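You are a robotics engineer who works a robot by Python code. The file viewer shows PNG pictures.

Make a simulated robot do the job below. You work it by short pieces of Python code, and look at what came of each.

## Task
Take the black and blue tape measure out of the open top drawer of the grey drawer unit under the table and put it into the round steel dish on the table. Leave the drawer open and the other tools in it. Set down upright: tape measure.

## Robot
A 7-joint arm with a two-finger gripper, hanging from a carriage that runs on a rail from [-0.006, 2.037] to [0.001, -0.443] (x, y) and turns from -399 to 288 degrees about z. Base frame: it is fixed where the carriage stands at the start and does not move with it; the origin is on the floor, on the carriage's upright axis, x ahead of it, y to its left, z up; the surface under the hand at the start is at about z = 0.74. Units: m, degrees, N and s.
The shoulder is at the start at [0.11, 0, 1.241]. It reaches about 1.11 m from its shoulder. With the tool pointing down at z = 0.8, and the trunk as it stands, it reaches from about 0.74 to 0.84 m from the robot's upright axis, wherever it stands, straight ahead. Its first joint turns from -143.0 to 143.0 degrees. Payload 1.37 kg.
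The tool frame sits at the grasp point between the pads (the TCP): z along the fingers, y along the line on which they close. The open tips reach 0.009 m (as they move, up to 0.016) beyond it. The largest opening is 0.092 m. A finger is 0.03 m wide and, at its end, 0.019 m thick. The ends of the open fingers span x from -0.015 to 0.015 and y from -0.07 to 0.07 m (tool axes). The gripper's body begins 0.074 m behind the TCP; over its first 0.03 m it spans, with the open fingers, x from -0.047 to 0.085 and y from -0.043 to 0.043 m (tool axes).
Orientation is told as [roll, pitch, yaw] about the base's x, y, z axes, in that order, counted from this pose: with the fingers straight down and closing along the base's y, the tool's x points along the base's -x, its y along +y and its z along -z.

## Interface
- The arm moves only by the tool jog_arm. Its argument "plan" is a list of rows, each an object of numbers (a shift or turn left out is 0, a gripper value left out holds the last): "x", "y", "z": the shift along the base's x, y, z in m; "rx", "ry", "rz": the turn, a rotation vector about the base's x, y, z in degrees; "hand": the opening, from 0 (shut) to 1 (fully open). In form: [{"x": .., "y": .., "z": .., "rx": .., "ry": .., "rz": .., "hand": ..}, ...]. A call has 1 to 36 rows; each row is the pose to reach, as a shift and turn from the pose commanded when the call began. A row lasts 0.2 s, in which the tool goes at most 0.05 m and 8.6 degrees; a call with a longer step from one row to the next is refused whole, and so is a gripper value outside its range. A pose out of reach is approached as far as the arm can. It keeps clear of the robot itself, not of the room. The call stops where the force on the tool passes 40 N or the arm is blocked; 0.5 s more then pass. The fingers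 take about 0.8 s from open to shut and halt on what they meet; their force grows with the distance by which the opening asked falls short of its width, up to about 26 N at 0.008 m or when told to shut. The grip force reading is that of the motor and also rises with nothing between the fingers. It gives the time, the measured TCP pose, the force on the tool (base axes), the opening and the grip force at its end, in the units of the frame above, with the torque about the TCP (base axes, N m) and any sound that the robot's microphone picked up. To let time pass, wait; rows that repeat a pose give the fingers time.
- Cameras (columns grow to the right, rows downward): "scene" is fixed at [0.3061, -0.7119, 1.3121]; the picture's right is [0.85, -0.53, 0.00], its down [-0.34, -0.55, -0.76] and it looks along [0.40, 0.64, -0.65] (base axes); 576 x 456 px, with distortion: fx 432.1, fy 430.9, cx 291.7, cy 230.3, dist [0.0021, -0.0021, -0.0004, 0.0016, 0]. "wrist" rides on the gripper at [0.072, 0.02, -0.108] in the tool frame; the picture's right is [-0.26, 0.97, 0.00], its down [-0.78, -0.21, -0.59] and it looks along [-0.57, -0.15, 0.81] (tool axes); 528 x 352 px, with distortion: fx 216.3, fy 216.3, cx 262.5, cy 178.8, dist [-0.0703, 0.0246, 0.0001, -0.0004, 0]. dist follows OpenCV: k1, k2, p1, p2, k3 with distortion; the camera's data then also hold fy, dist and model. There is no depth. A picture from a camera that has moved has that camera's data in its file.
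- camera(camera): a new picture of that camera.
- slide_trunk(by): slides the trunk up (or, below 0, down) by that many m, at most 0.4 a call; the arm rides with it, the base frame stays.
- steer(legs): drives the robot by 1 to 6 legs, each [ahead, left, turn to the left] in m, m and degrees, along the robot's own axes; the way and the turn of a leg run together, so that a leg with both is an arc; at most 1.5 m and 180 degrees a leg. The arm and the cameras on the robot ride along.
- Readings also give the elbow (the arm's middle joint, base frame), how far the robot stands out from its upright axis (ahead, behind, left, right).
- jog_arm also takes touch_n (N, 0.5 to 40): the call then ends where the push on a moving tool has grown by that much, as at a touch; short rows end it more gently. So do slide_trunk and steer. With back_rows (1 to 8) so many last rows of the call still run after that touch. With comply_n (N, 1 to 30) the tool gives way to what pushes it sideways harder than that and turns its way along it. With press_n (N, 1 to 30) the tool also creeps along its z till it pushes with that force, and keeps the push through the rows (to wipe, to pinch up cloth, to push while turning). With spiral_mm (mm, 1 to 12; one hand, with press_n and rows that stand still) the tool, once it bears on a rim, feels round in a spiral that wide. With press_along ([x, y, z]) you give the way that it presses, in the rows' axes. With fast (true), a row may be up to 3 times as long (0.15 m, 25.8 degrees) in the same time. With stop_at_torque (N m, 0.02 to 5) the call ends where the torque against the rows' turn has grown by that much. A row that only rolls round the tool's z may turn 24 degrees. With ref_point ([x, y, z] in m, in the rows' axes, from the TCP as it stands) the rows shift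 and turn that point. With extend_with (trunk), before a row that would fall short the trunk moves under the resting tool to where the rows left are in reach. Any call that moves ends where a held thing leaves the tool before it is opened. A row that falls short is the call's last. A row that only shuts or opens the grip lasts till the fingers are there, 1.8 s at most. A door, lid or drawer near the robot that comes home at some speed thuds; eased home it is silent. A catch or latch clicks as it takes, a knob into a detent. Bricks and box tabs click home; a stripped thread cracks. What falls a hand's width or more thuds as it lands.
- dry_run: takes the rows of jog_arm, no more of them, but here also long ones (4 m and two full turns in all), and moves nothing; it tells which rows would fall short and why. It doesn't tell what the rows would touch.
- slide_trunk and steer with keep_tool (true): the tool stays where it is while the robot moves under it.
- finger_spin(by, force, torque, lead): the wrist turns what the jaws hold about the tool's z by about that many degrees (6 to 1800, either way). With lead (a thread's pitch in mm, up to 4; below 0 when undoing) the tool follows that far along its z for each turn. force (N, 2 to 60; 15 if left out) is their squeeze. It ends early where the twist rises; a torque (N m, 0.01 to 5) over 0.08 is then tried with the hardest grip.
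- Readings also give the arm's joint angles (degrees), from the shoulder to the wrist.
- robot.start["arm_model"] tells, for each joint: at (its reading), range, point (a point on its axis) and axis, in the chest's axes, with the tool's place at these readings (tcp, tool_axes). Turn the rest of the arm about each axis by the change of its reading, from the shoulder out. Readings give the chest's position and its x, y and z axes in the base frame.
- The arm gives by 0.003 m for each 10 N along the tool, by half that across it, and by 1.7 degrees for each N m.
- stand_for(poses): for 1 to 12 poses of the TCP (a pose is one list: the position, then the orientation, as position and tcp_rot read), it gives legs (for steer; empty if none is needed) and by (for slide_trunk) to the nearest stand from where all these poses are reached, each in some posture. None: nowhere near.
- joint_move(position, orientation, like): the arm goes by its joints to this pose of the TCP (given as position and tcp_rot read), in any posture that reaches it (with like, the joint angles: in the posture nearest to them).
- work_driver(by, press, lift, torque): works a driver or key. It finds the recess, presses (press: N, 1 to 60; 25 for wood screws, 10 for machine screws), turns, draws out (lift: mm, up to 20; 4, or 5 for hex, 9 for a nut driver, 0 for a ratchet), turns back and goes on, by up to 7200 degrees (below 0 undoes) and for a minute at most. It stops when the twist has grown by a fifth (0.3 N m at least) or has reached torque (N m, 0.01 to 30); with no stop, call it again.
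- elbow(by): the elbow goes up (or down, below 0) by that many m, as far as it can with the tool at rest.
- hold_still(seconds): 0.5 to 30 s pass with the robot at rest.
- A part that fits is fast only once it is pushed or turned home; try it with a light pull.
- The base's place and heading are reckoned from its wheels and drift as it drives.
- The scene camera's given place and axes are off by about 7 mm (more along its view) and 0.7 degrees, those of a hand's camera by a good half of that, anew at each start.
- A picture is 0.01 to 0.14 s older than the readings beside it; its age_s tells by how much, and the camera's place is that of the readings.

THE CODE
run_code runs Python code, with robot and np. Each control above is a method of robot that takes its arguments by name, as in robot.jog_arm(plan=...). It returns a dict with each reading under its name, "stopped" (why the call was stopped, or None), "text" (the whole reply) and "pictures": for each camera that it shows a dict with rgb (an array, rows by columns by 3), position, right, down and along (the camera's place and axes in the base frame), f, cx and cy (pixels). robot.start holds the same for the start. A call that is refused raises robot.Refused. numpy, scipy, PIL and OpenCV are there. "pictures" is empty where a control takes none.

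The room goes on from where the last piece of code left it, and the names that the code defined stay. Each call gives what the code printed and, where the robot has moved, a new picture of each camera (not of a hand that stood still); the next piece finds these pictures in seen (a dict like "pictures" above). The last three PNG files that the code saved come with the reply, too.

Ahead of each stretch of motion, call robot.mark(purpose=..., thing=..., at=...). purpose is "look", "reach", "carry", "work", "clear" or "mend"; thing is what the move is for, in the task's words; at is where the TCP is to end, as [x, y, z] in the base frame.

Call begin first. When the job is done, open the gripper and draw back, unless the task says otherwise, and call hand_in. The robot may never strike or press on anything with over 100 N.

Request:
begin()

```text
The code runs in /workdir/runs/start0.
time: 0.0
position: [0.7938, -0.0854, 0.9922]
tcp_rot: [0.1, 0.0, -0.1]
force: [0.9, 0.9, 0.1]
wrist_torque: [0.03, 0.02, 0.0]
gripper_width: 0.0917
grip_force: 0.0
joint angles: [-19.2, 35.8, 16.9, 3.5, -10.8, -39.3, -18.4]
elbow: [0.5788, -0.0145, 1.209]
trunk travel left (down, up): [-0.073, 0.508]
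robot x, y, heading: [-0.0006, -0.002, 0.0]
stands out: [0.858, 0.14, 0.13, 0.158]
chest position: [0.0009, -0.0003, 1.1565]
chest axes: [[1.0, 0.0, 0.0], [0.0, 1.0, 0.0], [0.0, 0.0, 1.0]]
at 0 s; pictures: scene, wrist
```

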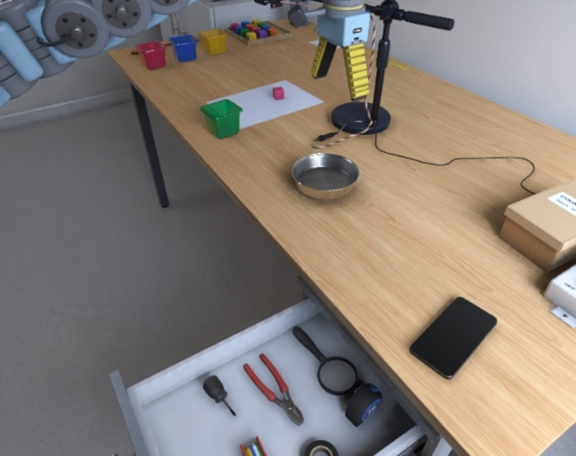

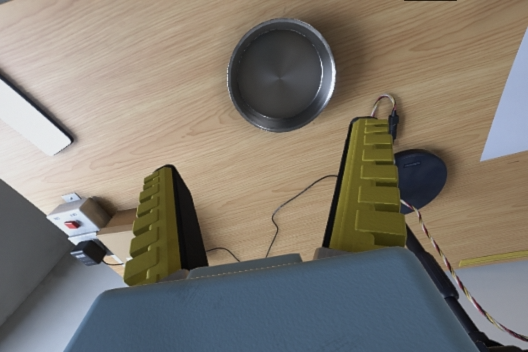

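```python
from PIL import Image
import cv2
s=robot.start
for k,v in s.items():
    if k not in('pictures','text'): print(k,v)
for c,p in s['pictures'].items():
    print(c,{k:v for k,v in p.items() if k!='rgb'})
im=Image.fromarray(s['pictures']['scene']['rgb'])
im.resize((1440,1140),Image.LANCZOS).save('s0.png')
im.crop((280,300,470,456)).resize((1140,936),Image.LANCZOS).save('s1.png')
Image.fromarray(s['pictures']['wrist']['rgb']).resize((1320,880),Image.LANCZOS).save('w0.png')
```

```text
stopped None
time 0.0
position [0.7938, -0.0854, 0.9922]
tcp_rot [0.1, 0.0, -0.1]
force [0.9, 0.9, 0.1]
wrist_torque [0.03, 0.02, 0.0]
gripper_width 0.0917
grip_force 0.0
joint angles [-19.2, 35.8, 16.9, 3.5, -10.8, -39.3, -18.4]
elbow [0.5788, -0.0145, 1.209]
trunk travel left (down, up) [-0.073, 0.508]
robot x, y, heading [-0.0006, -0.002, 0.0]
stands out [0.858, 0.14, 0.13, 0.158]
chest position [0.0009, -0.0003, 1.1565]
chest axes [[1.0, 0.0, 0.0], [0.0, 1.0, 0.0], [0.0, 0.0, 1.0]]
arm_model {'at': [-19.22, 35.77, 16.88, 3.48, -10.79, -39.34, -18.44], 'range': [[-141.0, 141.0], [-24.0, 37.0], [-36.0, 36.0], [-17.0, 37.0], [-164.0, 164.0], [-39.0, 39.0], [-172.0, 172.0]], 'point': [[0.11, 0.0, 0.085], [0.2087, 0.0344, -0.0769], [0.3355, 0.0577, -0.0372], [0.5812, -0.0161, 0.0535], [0.6383, -0.0351, 0.0855], [0.7937, -0.0869, 0.0481], [0.7937, -0.0869, -0.0119]], 'axis': [[0.0, 0.0, -1.0], [0.9877, -2.8327, 0.0], [0.5619, 0.1959, -1.9094], [-0.9084, -3.839, -0.6612], [0.8374, -0.2791, 0.47], [-0.9485, -2.8461, 0.0], [0.0002, -0.0001, -1.0]], 'slides': [False, False, False, False, False, False, False], 'tcp': [0.7938, -0.0869, -0.1649], 'tool_axes': [[-1.0, -0.0001, -0.0002], [-0.0001, 1.0, -0.0001], [0.0002, -0.0001, -1.0]]}
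scene {'position': array([ 0.3061, -0.7119,  1.3121]), 'right': array([ 0.8488, -0.5287,  0.    ]), 'down': array([-0.3447, -0.5534, -0.7582]), 'along': array([ 0.4009,  0.6436, -0.652 ]), 'f': 432.1, 'cx': 291.7, 'cy': 230.3, 'fy': 430.9, 'dist': array([ 0.0021, -0.0021, -0.0004,  0.0016,  0.    ]), 'model': 'radial', 'age_s': 0.058}
wrist {'position': array([ 0.722 , -0.0687,  1.1001]), 'right': array([0.2609, 0.9654, 0.    ]), 'down': array([ 0.779 , -0.2104,  0.5907]), 'along': array([ 0.5702, -0.154 , -0.8069]), 'f': 216.3, 'cx': 262.5, 'cy': 178.8, 'fy': 216.3, 'dist': array([-0.0703,  0.0246,  0.0001, -0.0004,  0.    ]), 'model': 'radial', 'age_s': 0.04}
at 0 s; pictures: s0.png, s1.png, w0.png
```

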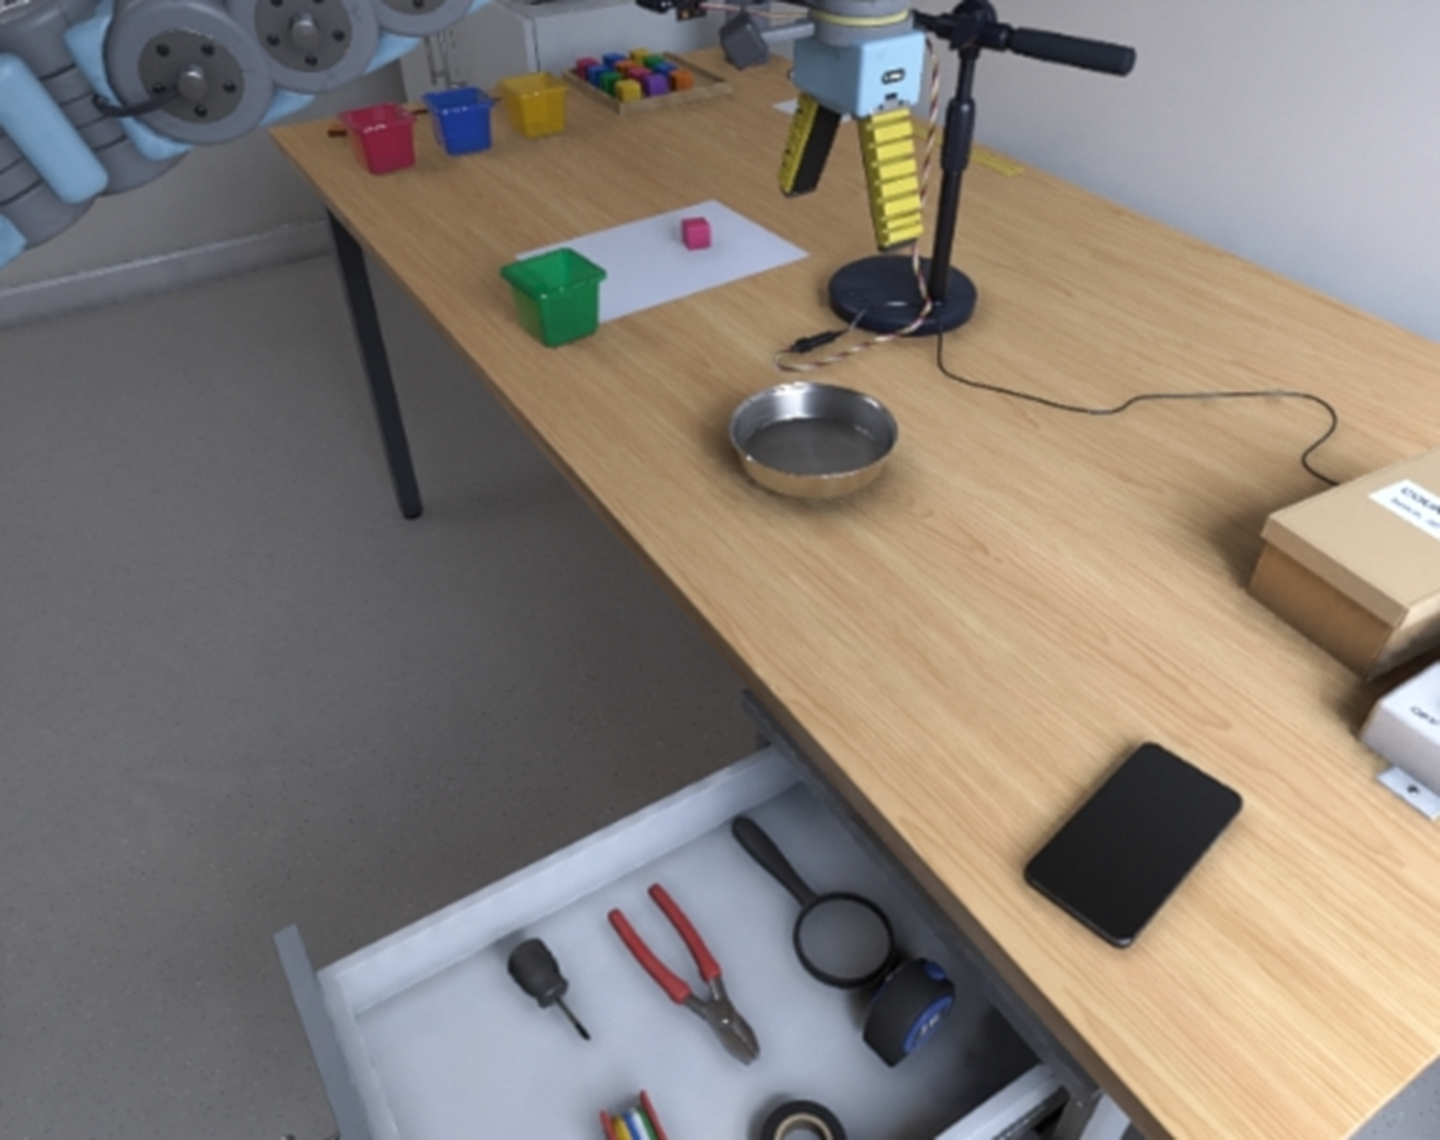

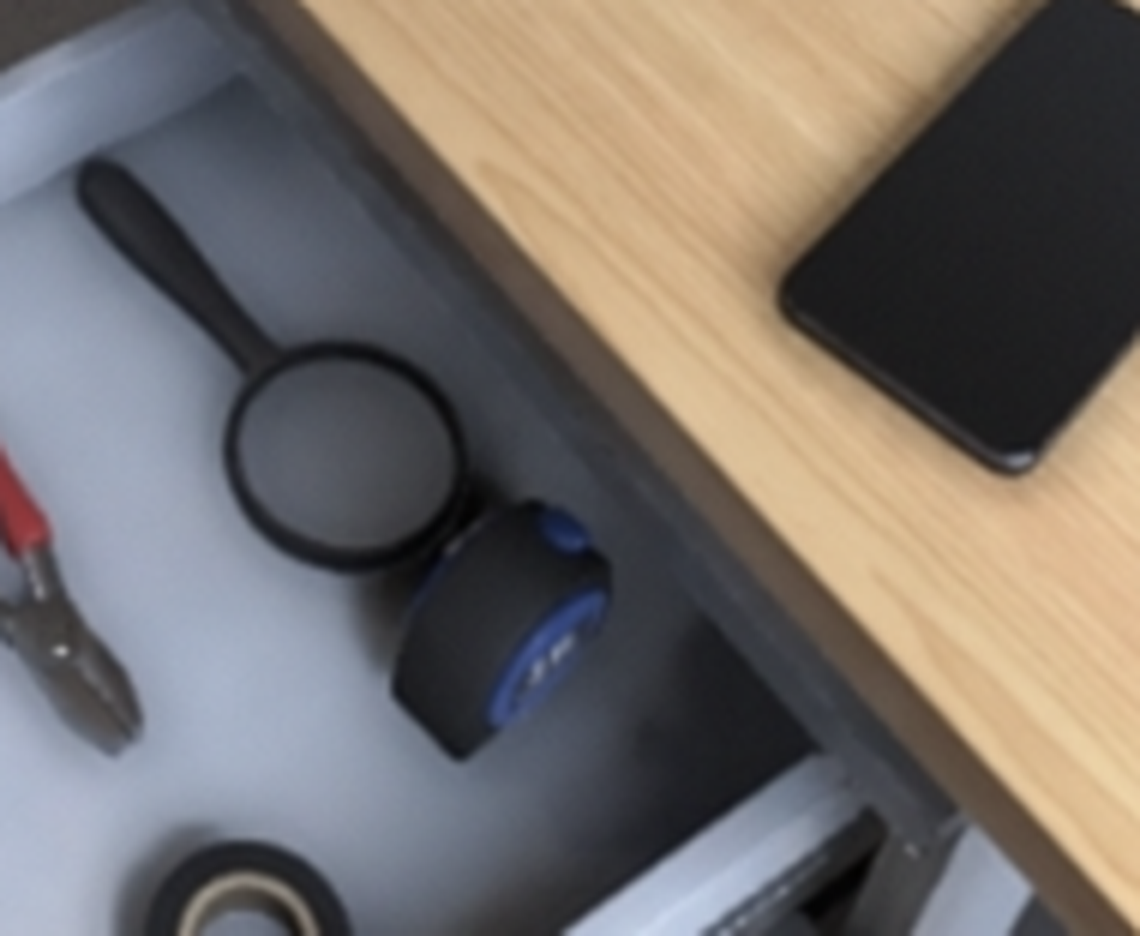

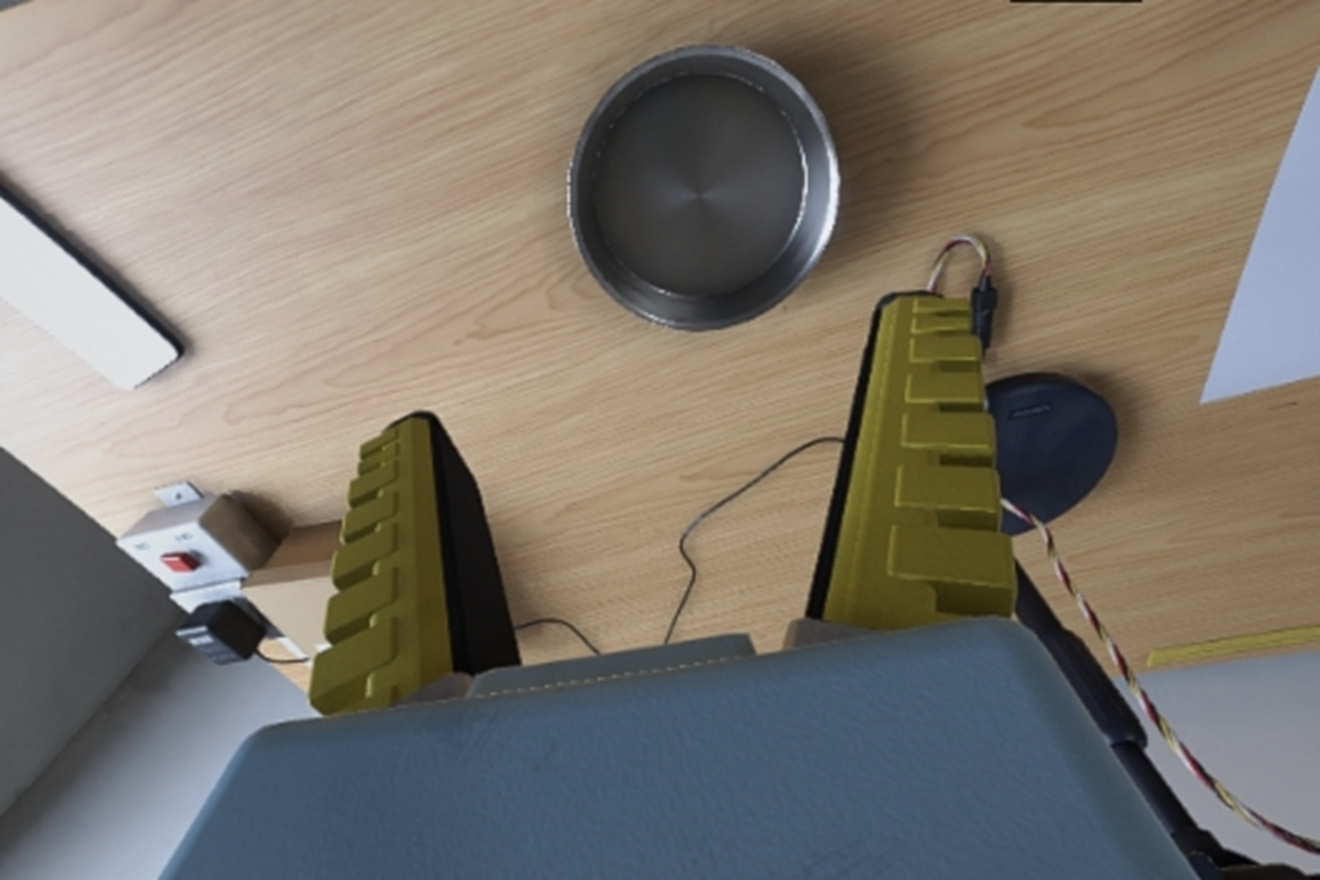

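```python
def K(p): return np.array([[p['f'],0,p['cx']],[0,p.get('fy',p['f']),p['cy']],[0,0,1.]])
def ray(p,u,v):
    x=cv2.undistortPoints(np.array([[[u,v]]],float),K(p),np.array(p['dist']))[0,0]
    d=x[0]*np.array(p['right'])+x[1]*np.array(p['down'])+np.array(p['along'])
    return np.array(p['position']),d/np.linalg.norm(d)
def onz(p,u,v,z):
    o,d=ray(p,u,v); return o+d*(z-o[2])/d[2]
def proj(p,P):
    P=np.atleast_2d(P)-p['position']
    c=np.stack([P@p['right'],P@p['down'],P@p['along']],1)
    return cv2.projectPoints(c,np.zeros(3),np.zeros(3),K(p),np.array(p['dist']))[0][:,0]
def tri(*obs):
    A=np.zeros((3,3));b=np.zeros(3);rs=[]
    for p,u,v in obs:
        o,d=ray(p,u,v);M=np.eye(3)-np.outer(d,d);A+=M;b+=M@o;rs.append((o,M))
    X=np.linalg.solve(A,b)
    return X,[float(np.linalg.norm(M@(X-o))) for o,M in rs]
np.set_printoptions(precision=4,suppress=True)
S0=s['pictures']['scene'];W0=s['pictures']['wrist']
f=lambda u,v:((u+.5)/2.5-.5,(v+.5)/2.5-.5)
print('dish rim centre',tri((S0,*f(814,430)),(W0,*f(704,187))))
print('dish floor centre',tri((S0,*f(814,456)),(W0,*f(699,196))))
for z in (0.74,0.78):
    print(z,[onz(W0,*f(*q),z) for q in [(568,190),(840,185),(704,44),(700,330)]])
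    print(z,[onz(S0,*f(*q),z) for q in [(729,432),(898,432),(812,382),(815,478)]])
print('table edge',[onz(S0,*f(*q),0.74) for q in [(272,131),(545,440),(760,672),(1180,1135),(1440,1050)]])
print('phone corner',tri((S0,*f(1150,744)),(W0,*f(182,355))))
print('paper corner',tri((S0,*f(808,255)),(W0,*f(1201,403))))
for z in (0.5,0.55,0.6,0.65,0.7):
    print(z,'tape',onz(S0,*f(905,1000),z),'drawer rim',[onz(S0,*f(*q),z) for q in [(322,972),(775,748),(1045,1068),(940,1135)]])
```

```text
dish rim centre (array([ 0.7887, -0.0628,  0.7885]), [0.007584892149053229, 0.007584892149053194])
dish floor centre (array([ 0.7949, -0.0637,  0.7596]), [0.003511386830316952, 0.0035113868303169255])
0.74 [array([ 0.771, -0.139,  0.74 ]), array([0.8114, 0.0246, 0.74  ]), array([ 0.7196, -0.0414,  0.74  ]), array([ 0.8839, -0.0806,  0.74  ])]
0.74 [array([0.7701, 0.0349, 0.74  ]), array([ 0.9079, -0.0512,  0.74  ]), array([0.8918, 0.0692, 0.74  ]), array([ 0.7962, -0.0712,  0.74  ])]
0.78 [array([ 0.7656, -0.1312,  0.78  ]), array([0.8015, 0.0142, 0.78  ]), array([ 0.7199, -0.0445,  0.78  ]), array([ 0.8659, -0.0793,  0.78  ])]
0.78 [array([ 0.7376, -0.0174,  0.78  ]), array([ 0.8658, -0.0974,  0.78  ]), array([0.8509, 0.0146, 0.78  ]), array([ 0.7619, -0.116 ,  0.78  ])]
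table edge [array([0.6154, 1.143 , 0.74  ]), array([0.6139, 0.1159, 0.74  ]), array([ 0.6194, -0.2506,  0.74  ]), array([ 0.6209, -0.6366,  0.74  ]), array([ 0.774 , -0.6802,  0.74  ])]
phone corner (array([ 0.7973, -0.4544,  0.7502]), [0.002139224051204314, 0.002139224051204325])
paper corner (array([1.0272, 0.2755, 0.7663]), [0.0022424597715280086, 0.0022424597715281756])
0.5 tape [ 0.6503 -0.4207  0.5   ] drawer rim [array([ 0.265 , -0.1532,  0.5   ]), array([ 0.7069, -0.1512,  0.5   ]), array([ 0.7055, -0.5186,  0.5   ]), array([ 0.6067, -0.5142,  0.5   ])]
0.55 tape [ 0.6291 -0.4386  0.55  ] drawer rim [array([ 0.2675, -0.1876,  0.55  ]), array([ 0.6822, -0.1857,  0.55  ]), array([ 0.6809, -0.5305,  0.55  ]), array([ 0.5882, -0.5264,  0.55  ])]
0.6 tape [ 0.6079 -0.4565  0.6   ] drawer rim [array([ 0.27 , -0.222,  0.6  ]), array([ 0.6575, -0.2202,  0.6   ]), array([ 0.6563, -0.5424,  0.6   ]), array([ 0.5697, -0.5386,  0.6   ])]
0.65 tape [ 0.5867 -0.4745  0.65  ] drawer rim [array([ 0.2726, -0.2564,  0.65  ]), array([ 0.6329, -0.2548,  0.65  ]), array([ 0.6317, -0.5543,  0.65  ]), array([ 0.5512, -0.5507,  0.65  ])]
0.7 tape [ 0.5655 -0.4924  0.7   ] drawer rim [array([ 0.2751, -0.2908,  0.7   ]), array([ 0.6082, -0.2893,  0.7   ]), array([ 0.6071, -0.5662,  0.7   ]), array([ 0.5327, -0.5629,  0.7   ])]
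at 0 s; pictures: none, as the robot has not moved
```

```python
g=lambda u,v:((u+.5)/6-.5+280,(v+.5)/6-.5+300)
for z in (0.58,0.61,0.64,0.67):
    a,b=onz(S0,*g(393,690),z),onz(S0,*g(460,760),z)
    c,d=onz(S0,*g(535,502),z),onz(S0,*g(610,570),z)
    print(z,a,b,np.linalg.norm(a-b),np.degrees(np.arctan2(*(a-b)[[1,0]])),'|',c,d,np.linalg.norm(c-d),np.degrees(np.arctan2(*(c-d)[[1,0]])))
    print('  mag',onz(S0,*g(345,452),z),np.linalg.norm(onz(S0,*g(224,452),z)-onz(S0,*g(468,460),z)))
print('floor/wall line',[onz(S0,*f(*q),z) for z in (0.58,0.6) for q in [(355,1012),(790,785)]])
im=S0['rgb'][370:440,330:400].astype(float)/255
Image.fromarray((im**0.55*255).astype(np.uint8)).resize((1050,1050),Image.BICUBIC).save('s2.png')
from scipy.spatial.transform import Rotation as Rot
import inspect
print([m for m in dir(robot) if not m.startswith('_')])
p0=np.array(s['position'])
def row(P,Rm,p0,R0,hand=None):
    d=np.array(P)-p0; rv=(Rm*R0.inv()).as_rotvec(degrees=True)
    r=dict(x=float(d[0]),y=float(d[1]),z=float(d[2]),rx=float(rv[0]),ry=float(rv[1]),rz=float(rv[2]))
    if hand is not None: r['hand']=float(hand)
    return r
E=lambda r,p,y:Rot.from_euler('xyz',[r,p,y],degrees=True)
R0=E(*s['tcp_rot'])
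for pit in (-20,-30):
    Rg=E(0,pit,15)
    print(robot.dry_run(plan=[row([0.6,-0.35,0.95],E(0,pit/2,7),p0,R0),row([0.49,-0.49,0.82],Rg,p0,R0),row([0.58,-0.47,0.63],Rg,p0,R0)])['text'])
    print(robot.stand_for(poses=[[0.49,-0.49,0.82,0,pit,15],[0.58,-0.47,0.63,0,pit,15],[0.79,-0.06,0.79,0,pit,15]])['text'])
```

```text
0.58 [ 0.5746 -0.4555  0.58  ] [ 0.5783 -0.4818  0.58  ] 0.026526937264899596 98.01682662678739 | [ 0.6476 -0.4312  0.58  ] [ 0.6524 -0.4603  0.58  ] 0.029497693689023937 99.32441796025228
  mag [ 0.6083 -0.3868  0.58  ] 0.07567085216162499
0.61 [ 0.5636 -0.466   0.61  ] [ 0.5672 -0.4912  0.61  ] 0.02543991620500753 98.01682662678728 | [ 0.6336 -0.4427  0.61  ] [ 0.6382 -0.4706  0.61  ] 0.02828893694722535 99.3244179602524
  mag [ 0.5959 -0.4001  0.61  ] 0.07257001134090559
0.64 [ 0.5526 -0.4765  0.64  ] [ 0.556  -0.5007  0.64  ] 0.02435289514511532 98.01682662678748 | [ 0.6196 -0.4542  0.64  ] [ 0.624  -0.4809  0.64  ] 0.02708018020542685 99.32441796025228
  mag [ 0.5836 -0.4135  0.64  ] 0.06946917052018595
0.67 [ 0.5416 -0.487   0.67  ] [ 0.5449 -0.5101  0.67  ] 0.02326587408522342 98.01682662678729 | [ 0.6056 -0.4657  0.67  ] [ 0.6098 -0.4912  0.67  ] 0.02587142346362832 99.32441796025239
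  mag [ 0.5712 -0.4268  0.67  ] 0.06636832969946657
floor/wall line [array([ 0.2802, -0.2511,  0.58  ]), array([ 0.6556, -0.2471,  0.58  ]), array([ 0.2809, -0.2637,  0.6   ]), array([ 0.646 , -0.2598,  0.6   ])]
['Refused', 'start']
would fall short: row 1, 2, 3 (row 1: joint 3, 6 at its end (1 is at the shoulder); short by 0.167 m and 6.0 degrees; another posture of the arm reaches the last pose; with extend_with the robot looks for a place from which the rows are in reach)
legs: [[0.0002, -0.072, 0.0]]
by: 0.0
would fall short: row 1, 2, 3 (row 1: joint 3, 6 at its end (1 is at the shoulder); short by 0.187 m and 9.0 degrees; another posture of the arm reaches the last pose; with extend_with the robot looks for a place from which the rows are in reach)
legs: [[0.0002, -0.072, 0.0]]
by: 0.0
at 0 s; pictures: scene, wrist, s2.png
```

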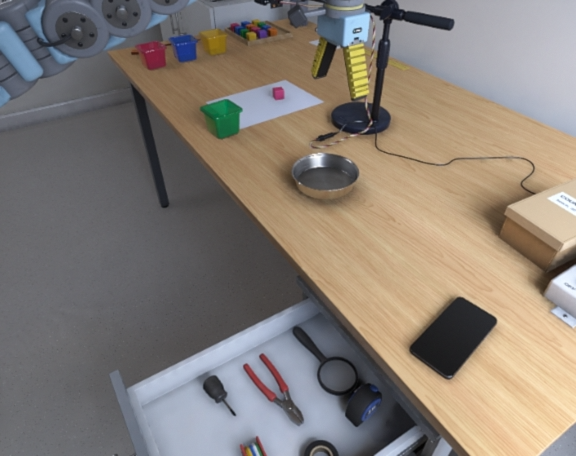

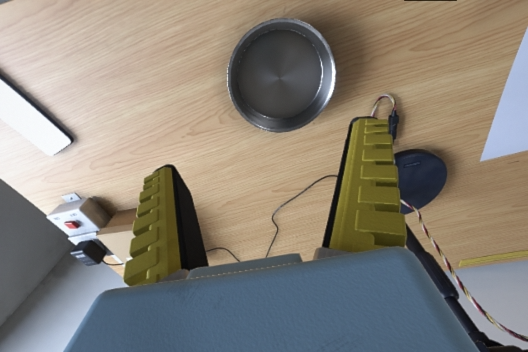

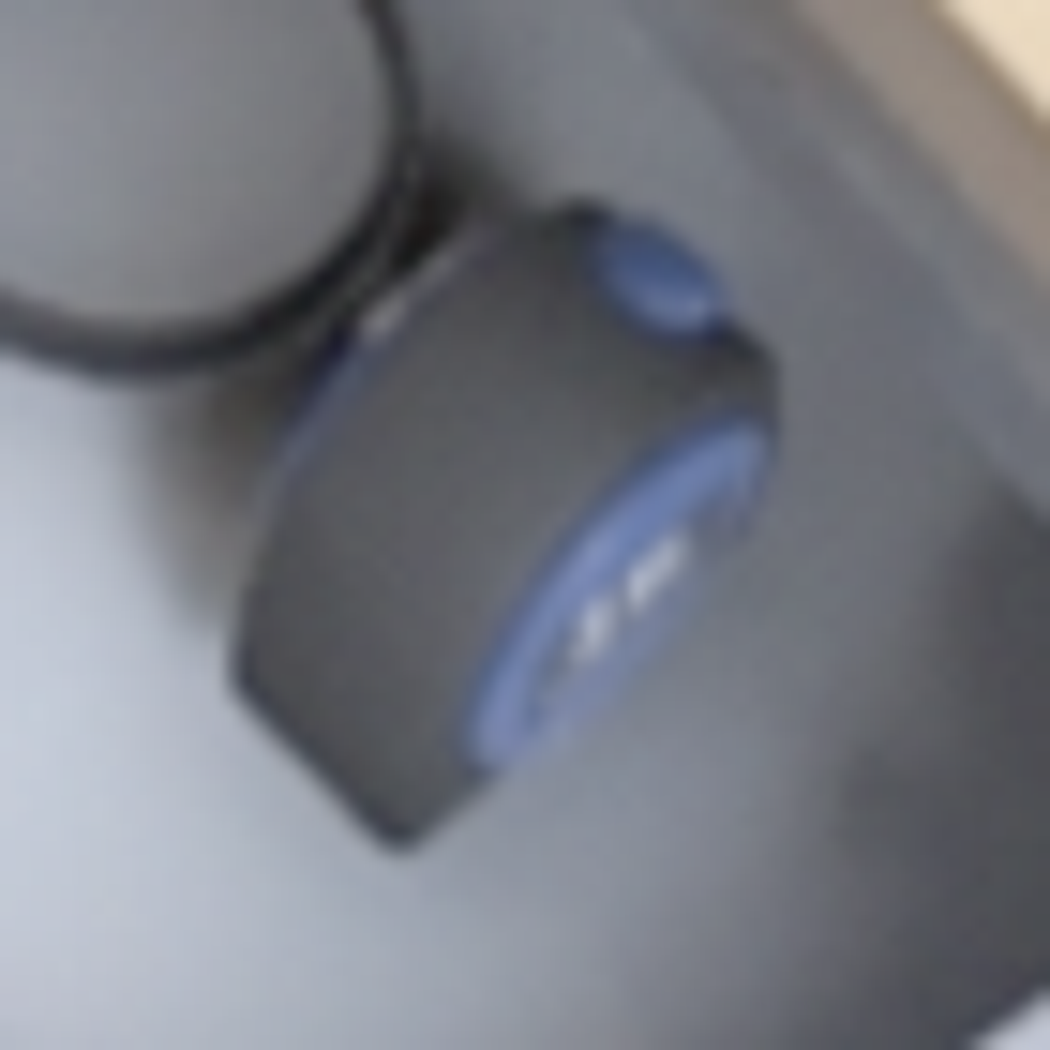

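```python
am=s['arm_model']
q0=np.array(am['at']);rng=np.array(am['range']);pts=np.array(am['point']);axs=np.array(am['axis'])
chest=np.array(s['chest position'])
T0=np.array(am['tool_axes']).T
Tref=np.diag([-1.,1,-1])
def fk(q,allp=False):
    R=np.eye(3);t=np.zeros(3);P=[]
    for i in range(7):
        P.append(R@pts[i]+t)
        Ri=Rot.from_rotvec(axs[i]*np.radians(q[i]-q0[i])).as_matrix()
        t=t+R@(pts[i]-Ri@pts[i]);R=R@Ri
    p=R@np.array(am['tcp'])+t
    return (p,R@T0,np.array(P)) if allp else (p,R@T0)
from scipy.optimize import least_squares
def ik(P,Rm,qs,ch=chest,w=1e-3):
    Rt=Rm.as_matrix()@Tref
    mid=rng.mean(1);hw=(rng[:,1]-rng[:,0])/2
    def r(q):
        p,R=fk(q)
        return np.r_[p+ch-P,0.3*Rot.from_matrix(R@Rt.T).as_rotvec(),w*((q-mid)/hw)**3,w*(q-qs)/hw]
    o=least_squares(r,np.clip(qs,rng[:,0]+.01,rng[:,1]-.01),bounds=(rng[:,0],rng[:,1]))
    return o.x,np.linalg.norm(o.fun[:6])
np.set_printoptions(precision=3,suppress=True,linewidth=170)
for cy in (0,-0.1,-0.2,-0.4):
  for pit in (-25,):
    print('carriage',cy,'pit',pit);q=q0.copy()
    ch=chest+[0,cy,0]
    for P in ([0.7,-0.35,0.92],[0.6,-0.47,0.86],[0.5,-0.48,0.8],[0.54,-0.475,0.71],[0.585,-0.47,0.62],[0.79,-0.06,0.79]):
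        q,e=ik(np.array(P),E(0,pit,9),q,ch);print(P,q,round(e,4))
def dr(poses,p0=p0,R0=R0):
    return robot.dry_run(plan=[row(P,Rm,p0,R0) for P,Rm in poses])['text']
for pit in (-15,-25):
    Rg=E(0,pit,9)
    print(dr([([0.72,-0.35,0.92],E(0,pit/2,5)),([0.6,-0.47,0.86],Rg),([0.5,-0.48,0.8],Rg),([0.54,-0.475,0.71],Rg),([0.585,-0.47,0.62],Rg)]))
```

```text
carriage 0 pit -25
[0.7, -0.35, 0.92] [-11.381  37.     34.645   0.27    3.37  -29.58  -67.092] 0.0
[0.6, -0.47, 0.86] [ 16.741  35.409  27.326  -4.92   11.786 -25.196 -82.321] 0.0
[0.5, -0.48, 0.8] [ 31.113  34.779  25.561 -10.619  16.464 -19.295 -99.266] 0.0
[0.54, -0.475, 0.71] [  30.692   29.386   22.506   -8.6     32.039  -18.765 -103.218] 0.0
[0.585, -0.47, 0.62] [ 31.895  23.952  17.054  -3.553  40.296 -19.85  -93.745] 0.0
[0.79, -0.06, 0.79] [-16.429  33.838  20.553  -9.814  10.043 -13.016 -41.149] 0.0
carriage -0.1 pit -25
[0.7, -0.35, 0.92] [-22.37   37.     36.      0.848  -0.214 -30.227 -59.628] 0.0383
[0.6, -0.47, 0.86] [ -1.203  37.     36.     -5.068   4.421 -24.65  -80.647] 0.026
[0.5, -0.48, 0.8] [  24.377   36.881   30.339  -16.036   11.576  -12.637 -101.473] 0.0
[0.54, -0.475, 0.71] [  19.395   30.517   30.567  -14.25    38.394  -13.406 -120.64 ] 0.0
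[0.585, -0.47, 0.62] [  16.273   24.635   26.33   -10.694   56.085  -15.47  -119.549] 0.0
[0.79, -0.06, 0.79] [-30.708  33.919  23.283  -9.091   3.412 -13.053 -28.166] 0.0
carriage -0.2 pit -25
[0.7, -0.35, 0.92] [-32.996  37.     36.      0.977  -4.504 -30.159 -49.651] 0.0694
[0.6, -0.47, 0.86] [ 20.373  37.     18.676 -17.     19.941 -10.897 -82.513] 0.0409
[0.5, -0.48, 0.8] [ 11.826  37.     36.    -17.      6.707 -10.8   -97.411] 0.0346
[0.54, -0.475, 0.71] [   8.229   31.117   36.     -17.      39.85   -10.488 -125.454] 0.0212
[0.585, -0.47, 0.62] [  -3.175   23.397   36.     -16.044   77.527  -14.755 -145.605] 0.0
[0.79, -0.06, 0.79] [-22.449  32.215  16.411 -17.     78.76   -1.795 -97.413] 0.0175
carriage -0.4 pit -25
[0.7, -0.35, 0.92] [-57.861  37.     36.      1.394 -14.54  -29.004 -25.517] 0.086
[0.6, -0.47, 0.86] [-17.652  37.     33.06  -17.      5.85   -6.881 -63.65 ] 0.0891
[0.5, -0.48, 0.8] [-21.575  37.     36.    -17.    -15.477  -8.049 -45.832] 0.1085
[0.54, -0.475, 0.71] [-28.218  34.362  36.    -17.    -11.552  -4.816 -41.913] 0.0722
[0.585, -0.47, 0.62] [ -25.331   22.927   36.     -17.      79.76   -12.821 -129.184] 0.0649
[0.79, -0.06, 0.79] [ -40.619   30.642   12.925  -15.897  135.311    1.522 -130.503] 0.0
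every row is in reach
every row is in reach
at 0 s; pictures: scene, wrist
```

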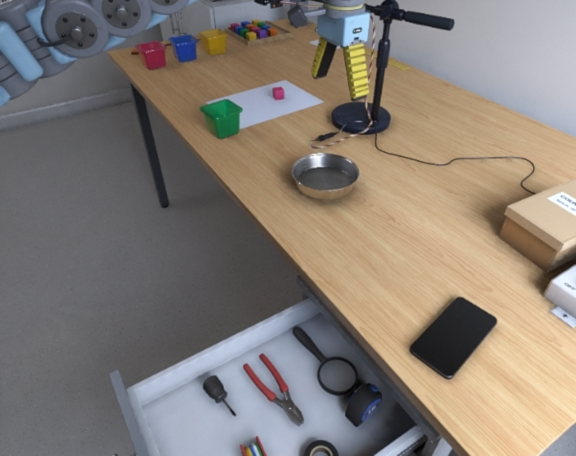

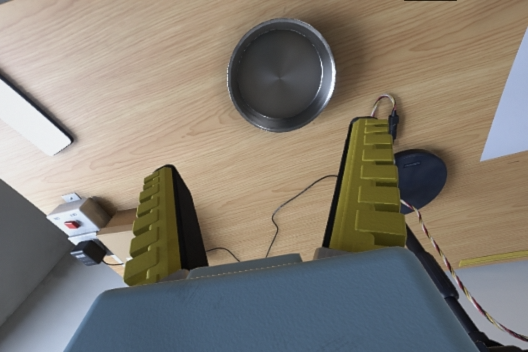

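```python
from scipy.interpolate import CubicSpline, PchipInterpolator
from scipy.spatial.transform import Slerp
def path(way,Ra,Rb,h0=None,h1=None,step=0.04,n=None,rot_end=1.0):
    way=np.array(way,float);d=np.r_[0,np.cumsum(np.linalg.norm(np.diff(way,axis=0),axis=1))]
    cs=PchipInterpolator(d,way)
    if n is None: n=int(np.ceil(d[-1]/step*1.35))+1
    sl=Slerp([0,1],Rot.concatenate([Ra,Rb]))
    v=np.minimum(1,np.minimum(np.arange(n)+.5,n-np.arange(n)-.5)/(n*0.25));u=np.cumsum(v)/v.sum()
    return [row(cs(t*d[-1]),sl(min(1,t/rot_end)),way[0],Ra,None if h0 is None else h0+(h1-h0)*min(1,t)) for t in u]
Rg=E(0,-30,9)
pre=np.array([0.496,-0.481,0.803])
plan=path([p0,[0.725,-0.35,0.92],[0.61,-0.465,0.86],pre],R0,Rg,1.0,0.78)
d=robot.dry_run(plan=plan)['text'];print(len(plan),d)
q=q0.copy()
for P in ([0.61,-0.465,0.86],pre,[0.595,-0.465,0.62]):
    q,e=ik(np.array(P),Rg,q);print(q,e);print(fk(q,True)[2]+chest)
if d.startswith('every'):
    robot.mark(purpose='reach',thing='black and blue tape measure',at=pre.tolist())
    r=robot.jog_arm(plan=plan);print(r['text'])
```

```text
21 every row is in reach
[ 21.86   35.536  25.098  -7.047  18.184 -22.79  -86.543] 9.905763992967827e-06
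[[ 0.111 -0.     1.242]
 [ 0.208 -0.039  1.08 ]
 [ 0.319 -0.105  1.118]
 [ 0.389 -0.358  1.191]
 [ 0.415 -0.418  1.171]
 [ 0.505 -0.482  1.044]
 [ 0.534 -0.477  0.992]]
[  34.815   34.583   25.469  -11.749   23.444  -18.725 -107.656] 8.48784481953904e-06
[[ 0.111 -0.     1.242]
 [ 0.197 -0.06   1.08 ]
 [ 0.292 -0.15   1.111]
 [ 0.303 -0.414  1.176]
 [ 0.316 -0.467  1.135]
 [ 0.391 -0.498  0.987]
 [ 0.42  -0.493  0.935]]
[  32.795   23.557   17.305   -4.298   48.496  -19.417 -101.301] 1.492145463897995e-06
[[ 0.111 -0.     1.242]
 [ 0.199 -0.057  1.08 ]
 [ 0.294 -0.142  1.035]
 [ 0.394 -0.39   0.985]
 [ 0.411 -0.444  0.948]
 [ 0.49  -0.482  0.804]
 [ 0.519 -0.477  0.752]]
time: 6.0
position: [0.4962, -0.4834, 0.8024]
tcp_rot: [0.0, -29.7, 9.0]
force: [0.0, 1.0, 0.2]
wrist_torque: [-0.01, 0.01, 0.01]
gripper_width: 0.0723
grip_force: 1.4
joint angles: [37.8, 14.3, 29.7, 19.8, 78.2, -36.0, -45.9]
elbow: [0.2139, -0.3594, 0.9389]
joints allow a turn about the tool's z of: [220.0, -120.0]
trunk travel left (down, up): [-0.073, 0.508]
robot x, y, heading: [-0.0006, -0.002, 0.0]
stands out: [0.525, 0.14, 0.108, 0.566]
chest position: [-0.0011, -0.0006, 1.1571]
chest axes: [[1.0, -0.0001, 0.0], [0.0001, 1.0, -0.0001], [0.0, 0.0001, 1.0]]
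at 6 s; pictures: scene, wrist
```

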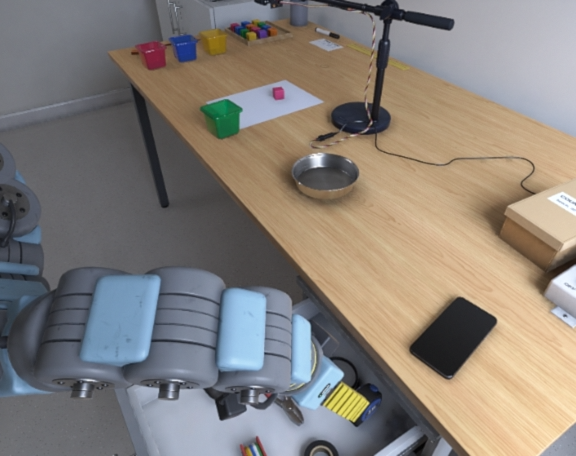

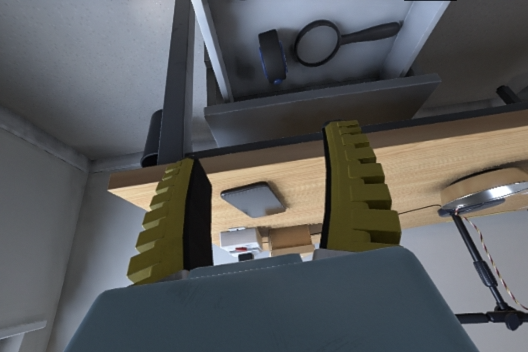

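```python
W1=seen['wrist'];S1=seen['scene'];r1=r
print({k:v for k,v in W1.items() if k!='rgb'})
def crop(p,x0,y0,x1,y1,sc,name,gam=0.6,marks=()):
    im=(p['rgb'][y0:y1,x0:x1].astype(float)/255)**gam
    a=np.array(Image.fromarray((im*255).astype(np.uint8)).resize((int((x1-x0)*sc),int((y1-y0)*sc)),Image.BICUBIC))
    for P,col in marks:
        for u,v in proj(p,P): cv2.circle(a,(int((u-x0+.5)*sc),int((v-y0+.5)*sc)),2,col,-1)
    Image.fromarray(a).save(name)
crop(W1,230,10,350,100,10,'w1.png')
crop(W1,90,0,490,230,3.5,'w2.png')
q=np.array(r['joint angles']);a=fk(q,True);print(a[0]+chest);print(a[2]+chest)
```

```text
{'position': array([ 0.38 , -0.482,  0.862]), 'right': array([0.074, 0.989, 0.128]), 'down': array([ 0.414, -0.147,  0.898]), 'along': array([ 0.907, -0.014, -0.421]), 'f': 216.3, 'cx': 262.5, 'cy': 178.8, 'fy': 216.3, 'dist': array([-0.07 ,  0.025,  0.   , -0.   ,  0.   ]), 'model': 'radial', 'age_s': 0.039}
[ 0.48  -0.505  0.751]
[[ 0.111 -0.     1.242]
 [ 0.193 -0.064  1.08 ]
 [ 0.253 -0.136  0.982]
 [ 0.199 -0.389  0.898]
 [ 0.234 -0.43   0.938]
 [ 0.376 -0.521  0.936]
 [ 0.405 -0.516  0.883]]
at 6 s; pictures: w1.png, w2.png
```

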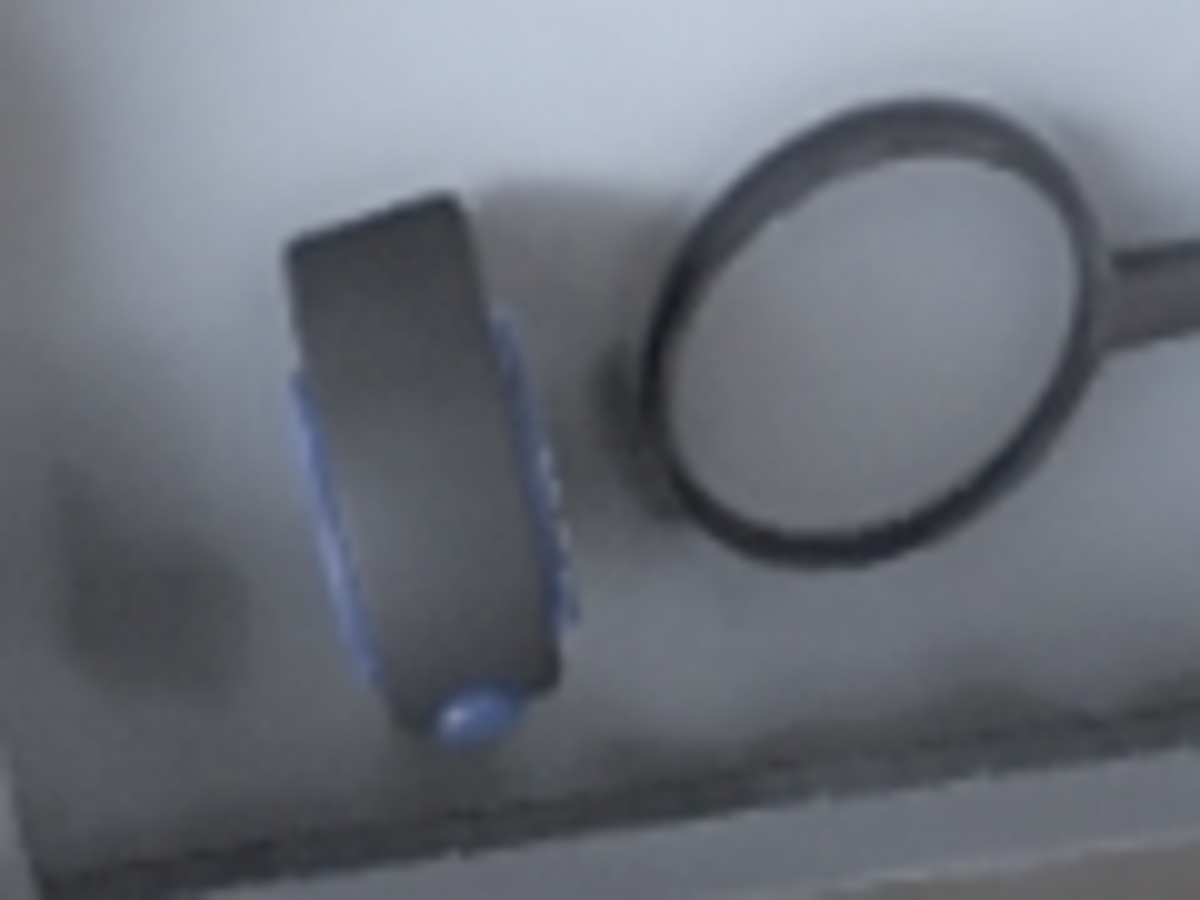

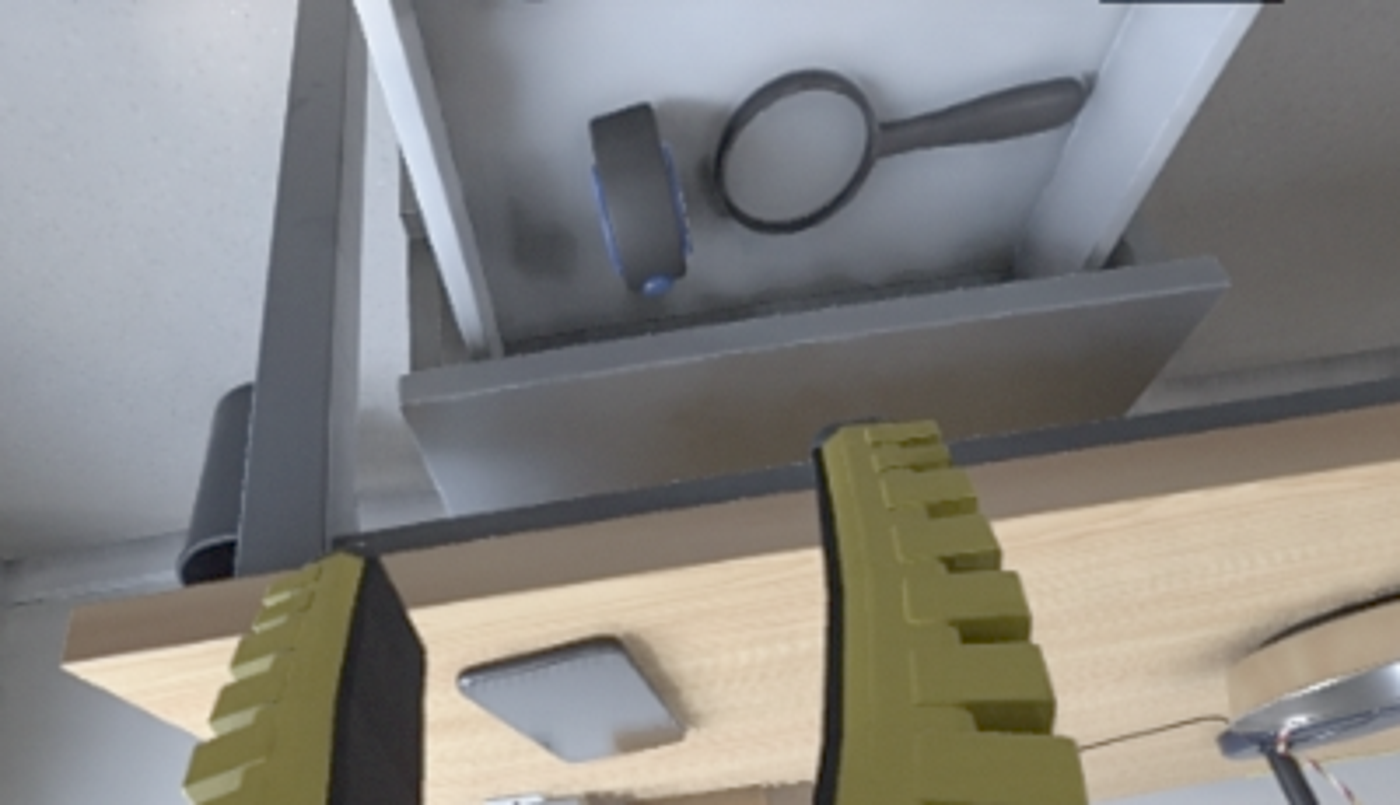

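```python
np.set_printoptions(precision=4,suppress=True,linewidth=170)
a1=lambda u,v:((u+.5)/10-.5+230,(v+.5)/10-.5+10)
a2=lambda u,v:((u+.5)/3.5-.5+90,(v+.5)/3.5-.5)
h=lambda u,v:((u+.5)/15-.5+330,(v+.5)/15-.5+370)
print('button',tri((S0,*h(660,278)),(W1,*a1(478,716))))
print('mag centre',tri((S0,*g(345,455)),(W1,*a1(872,335))))
print('mag handle end',tri((S0,*g(92,168)),(W1,*a2(1083,95))))
print('cab corner +y',tri((S0,*f(745,692)),(W1,*a2(1229,285))))
print('cab corner -y',tri((S0,*g(935,830)),(W1,*a2(403,407))))
print('phone c1',tri((S0,*g(780,300)),(W1,*a2(615,640))))
print('phone c2',tri((S0,*g(1018,468)),(W1,*a2(459,683))))
print('phone c3',tri((S0,*f(1150,744)),(W1,*a2(686,736)),(W0,*f(182,355))))
print('phone c4',tri((S0,*f(1243,802)),(W1,*a2(565,763)),(W0,*f(130,390))))
def line_from(pa,ua,pb,ub):
    ns=[];ds=[]
    for p,u in((pa,ua),(pb,ub)):
        o,d1=ray(p,*u[0]);o,d2=ray(p,*u[1]);n=np.cross(d1,d2);n/=np.linalg.norm(n);ns.append(n);ds.append(n@o)
    return [np.linalg.solve(np.array(ns+[[0,1,0]]),ds+[y]) for y in(-0.55,-0.45,-0.3)]
print('table top edge',line_from(S0,[f(760,672),f(1180,1135)],W1,[a2(62,663),a2(1399,462)]))
for z in (0.55,0.57,0.59,0.61):
    print(z,'W',[onz(W1,*a1(*u),z)[:2] for u in[(285,245),(457,190),(395,730),(560,685)]])
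    print(z,'S',[onz(S0,*h(*u),z)[:2] for u in[(400,858),(228,680),(778,355),(585,198)]])
    print(z,'mag',[onz(W1,*a1(*u),z)[:2] for u in[(641,400),(680,270),(670,490)]])
```

```text
button (array([ 0.6664, -0.431 ,  0.5381]), [0.0033172601501655773, 0.003317260150165417])
mag centre (array([ 0.6554, -0.3383,  0.4596]), [0.003794119569450857, 0.003794119569450639])
mag handle end (array([ 0.6548, -0.1659,  0.44  ]), [0.0006645253331431371, 0.0006645253331430738])
cab corner +y (array([ 0.6826, -0.1295,  0.5748]), [0.0025140946119833977, 0.0025140946119834953])
cab corner -y (array([ 0.6707, -0.5703,  0.5905]), [0.002229086147066457, 0.0022290861470664622])
phone c1 (array([ 0.6636, -0.4819,  0.7371]), [0.0012094328931781776, 0.0012094328931781758])
phone c2 (array([ 0.6755, -0.5494,  0.7415]), [0.0019855955262914064, 0.001985595526291302])
phone c3 (array([ 0.7978, -0.4536,  0.7467]), [0.004004883021261469, 0.004346106945819248, 0.0026821454821709385])
phone c4 (array([ 0.8112, -0.521 ,  0.7468]), [0.003881209604494251, 0.0029366202449089187, 0.0015557892307492297])
table top edge [array([ 0.6274, -0.55  ,  0.7276]), array([ 0.627 , -0.45  ,  0.7277]), array([ 0.6263, -0.3   ,  0.7278])]
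0.55 W [array([ 0.5651, -0.462 ]), array([ 0.561 , -0.4371]), array([ 0.6535, -0.4505]), array([ 0.649 , -0.4209])]
0.55 S [array([ 0.5889, -0.473 ]), array([ 0.5848, -0.4451]), array([ 0.6687, -0.448 ]), array([ 0.662 , -0.4186])]
0.55 mag [array([ 0.5971, -0.4091]), array([ 0.5772, -0.4043]), array([ 0.6135, -0.4035])]
0.57 W [array([ 0.5532, -0.4633]), array([ 0.5494, -0.44  ]), array([ 0.6359, -0.4525]), array([ 0.6317, -0.4248])]
0.57 S [array([ 0.5815, -0.4793]), array([ 0.5775, -0.4521]), array([ 0.6591, -0.4549]), array([ 0.6526, -0.4263])]
0.57 mag [array([ 0.5831, -0.4138]), array([ 0.5645, -0.4093]), array([ 0.5985, -0.4086])]
0.59 W [array([ 0.5413, -0.4646]), array([ 0.5377, -0.4429]), array([ 0.6184, -0.4545]), array([ 0.6144, -0.4287])]
0.59 S [array([ 0.574 , -0.4855]), array([ 0.5702, -0.4591]), array([ 0.6496, -0.4619]), array([ 0.6433, -0.434 ])]
0.59 mag [array([ 0.5691, -0.4185]), array([ 0.5518, -0.4143]), array([ 0.5835, -0.4136])]
0.61 W [array([ 0.5294, -0.4658]), array([ 0.5261, -0.4458]), array([ 0.6008, -0.4566]), array([ 0.5971, -0.4327])]
0.61 S [array([ 0.5666, -0.4918]), array([ 0.5628, -0.4661]), array([ 0.6401, -0.4688]), array([ 0.6339, -0.4417])]
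0.61 mag [array([ 0.5552, -0.4232]), array([ 0.5391, -0.4193]), array([ 0.5685, -0.4186])]
at 6 s; pictures: none, as the robot has not moved
```

```python
crop(S1,200,270,420,456,5.5,'s3.png',gam=0.8,marks=[(np.array(r1['position'])+(E(*r1['tcp_rot']).as_matrix()@Tref@np.array([[0,0,0],[0,0,-0.074],[0,0,-0.153],[0,0,-0.213],[0.015,-0.06,0.012],[-0.015,-0.06,0.012]]).T).T,(255,0,0))])
crop(S0,280,0,400,110,9,'s4.png',gam=0.8,marks=[(p0+(R0.as_matrix()@Tref@np.array([[0,0,0],[0,0,-0.074],[0,0,-0.153],[0.015,-0.046,0.009],[-0.015,-0.046,0.009],[0.015,0.046,0.009],[-0.015,0.046,0.009]]).T).T,(255,0,0))])
crop(S0,270,250,360,350,10,'s5.png',gam=0.6)
pics={'S':S0,'W0':W0,'W1':W1}
obs={'button':[('S',h(660,278)),('W1',a1(478,716))],
'mag':[('S',g(345,455)),('W1',a1(872,335))],
'hend':[('S',g(92,168)),('W1',a2(1083,95))],
'cab+':[('S',f(745,692)),('W1',a2(1229,285))],
'cab-':[('S',g(935,830)),('W1',a2(403,407))],
'p1':[('S',g(780,300)),('W1',a2(615,643))],
'p2':[('S',g(1018,462)),('W1',a2(459,685))],
'p3':[('S',f(1150,744)),('W1',a2(686,736)),('W0',f(180,355))],
'p4':[('S',f(1243,802)),('W1',a2(565,763)),('W0',f(130,390))],
'paper':[('S',f(808,255)),('W0',f(1201,403))],
'dish':[('S',f(814,428)),('W0',f(703,195))],
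}
def adj(p,d):
    B=np.stack([p['right'],p['down'],p['along']],1);Bn=B@Rot.from_rotvec(d[3:]).as_matrix()
    q=dict(p);q.update(position=p['position']+B@d[:3],right=Bn[:,0],down=Bn[:,1],along=Bn[:,2]);return q
def ba():
    names=list(obs)
    X0=np.array([tri(*[(pics[c],*u) for c,u in obs[n]])[0] for n in names])
    def res(x):
        ds,dw=x[:6],x[6:12];X=dict(zip(names,x[12:].reshape(-1,3)))
        P={k:adj(p,ds if k[0]=='S' else dw) for k,p in pics.items()}
        o=[ds/np.array([.005,.005,.008,.008,.008,.008]),dw/np.array([.003,.003,.004,.005,.005,.005])]
        for n in names:
            for c,u in obs[n]: o.append((proj(P[c],X[n])[0]-u)/(2.0 if n in('dish','cab-','cab+','hend') else 0.8))
        o.append([(X[n][2]-X['paper'][2]-0.008)/0.002 for n in('p1','p2','p3','p4')])
        o.append([(X['paper'][2]-0.74)/0.005,(X['cab+'][2]-X['cab-'][2])/0.002,(X['mag'][2]-X['hend'][2])/0.004])
        return np.concatenate(o)
    o=least_squares(res,np.r_[np.zeros(12),X0.ravel()],loss='soft_l1',x_scale=0.01)
    sd=np.sqrt(np.diag(np.linalg.inv(o.jac.T@o.jac)))[12:].reshape(-1,3)
    print('cost',o.cost,o.x[:12])
    for n,X,e in zip(names,o.x[12:].reshape(-1,3),sd):print(n,X,e)
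    return o.x[:6],o.x[6:12]
ds,dw=ba()
Sa,W1a=adj(S0,ds),adj(W1,dw)
print('table top edge',line_from(Sa,[f(760,672),f(1180,1135)],W1a,[a2(62,663),a2(1399,462)]))
print([onz(W1a,*a2(*u),0.74) for u in[(62,663),(600,580),(1399,462)]])
print([onz(Sa,*g(*u),0.74) for u in[(303,0),(1138,890)]])
```

```text
cost 7.071092352394883 [-0.003  -0.001   0.0018 -0.0078  0.001   0.005  -0.001   0.0007  0.0025 -0.0002  0.0008  0.0046]
button [ 0.6553 -0.4357  0.5502] [0.0063 0.0041 0.0067]
mag [ 0.6397 -0.3498  0.4839] [0.0081 0.0062 0.0116]
hend [ 0.6296 -0.1979  0.4838] [0.0082 0.0103 0.0121]
cab+ [ 0.6656 -0.1508  0.5942] [0.0071 0.0091 0.0074]
cab- [ 0.6644 -0.5711  0.5942] [0.0069 0.0041 0.0072]
p1 [ 0.6539 -0.4847  0.7428] [0.0043 0.0034 0.003 ]
p2 [ 0.6689 -0.5497  0.7444] [0.0042 0.0033 0.0029]
p3 [ 0.7959 -0.4557  0.7448] [0.0039 0.0037 0.0029]
p4 [ 0.8099 -0.5212  0.7442] [0.0041 0.0037 0.0029]
paper [1.0547 0.3055 0.7363] [0.004  0.0066 0.0029]
dish [ 0.7903 -0.0615  0.7813] [0.0045 0.0044 0.007 ]
table top edge [array([ 0.6176, -0.55  ,  0.7334]), array([ 0.617 , -0.45  ,  0.7341]), array([ 0.616 , -0.3   ,  0.7352])]
[array([ 0.6047, -0.6751,  0.74  ]), array([ 0.6058, -0.4857,  0.74  ]), array([ 0.6079, -0.2021,  0.74  ])]
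[array([ 0.611 , -0.3402,  0.74  ]), array([ 0.6173, -0.6314,  0.74  ])]
at 6 s; pictures: s3.png, s4.png, s5.png
```

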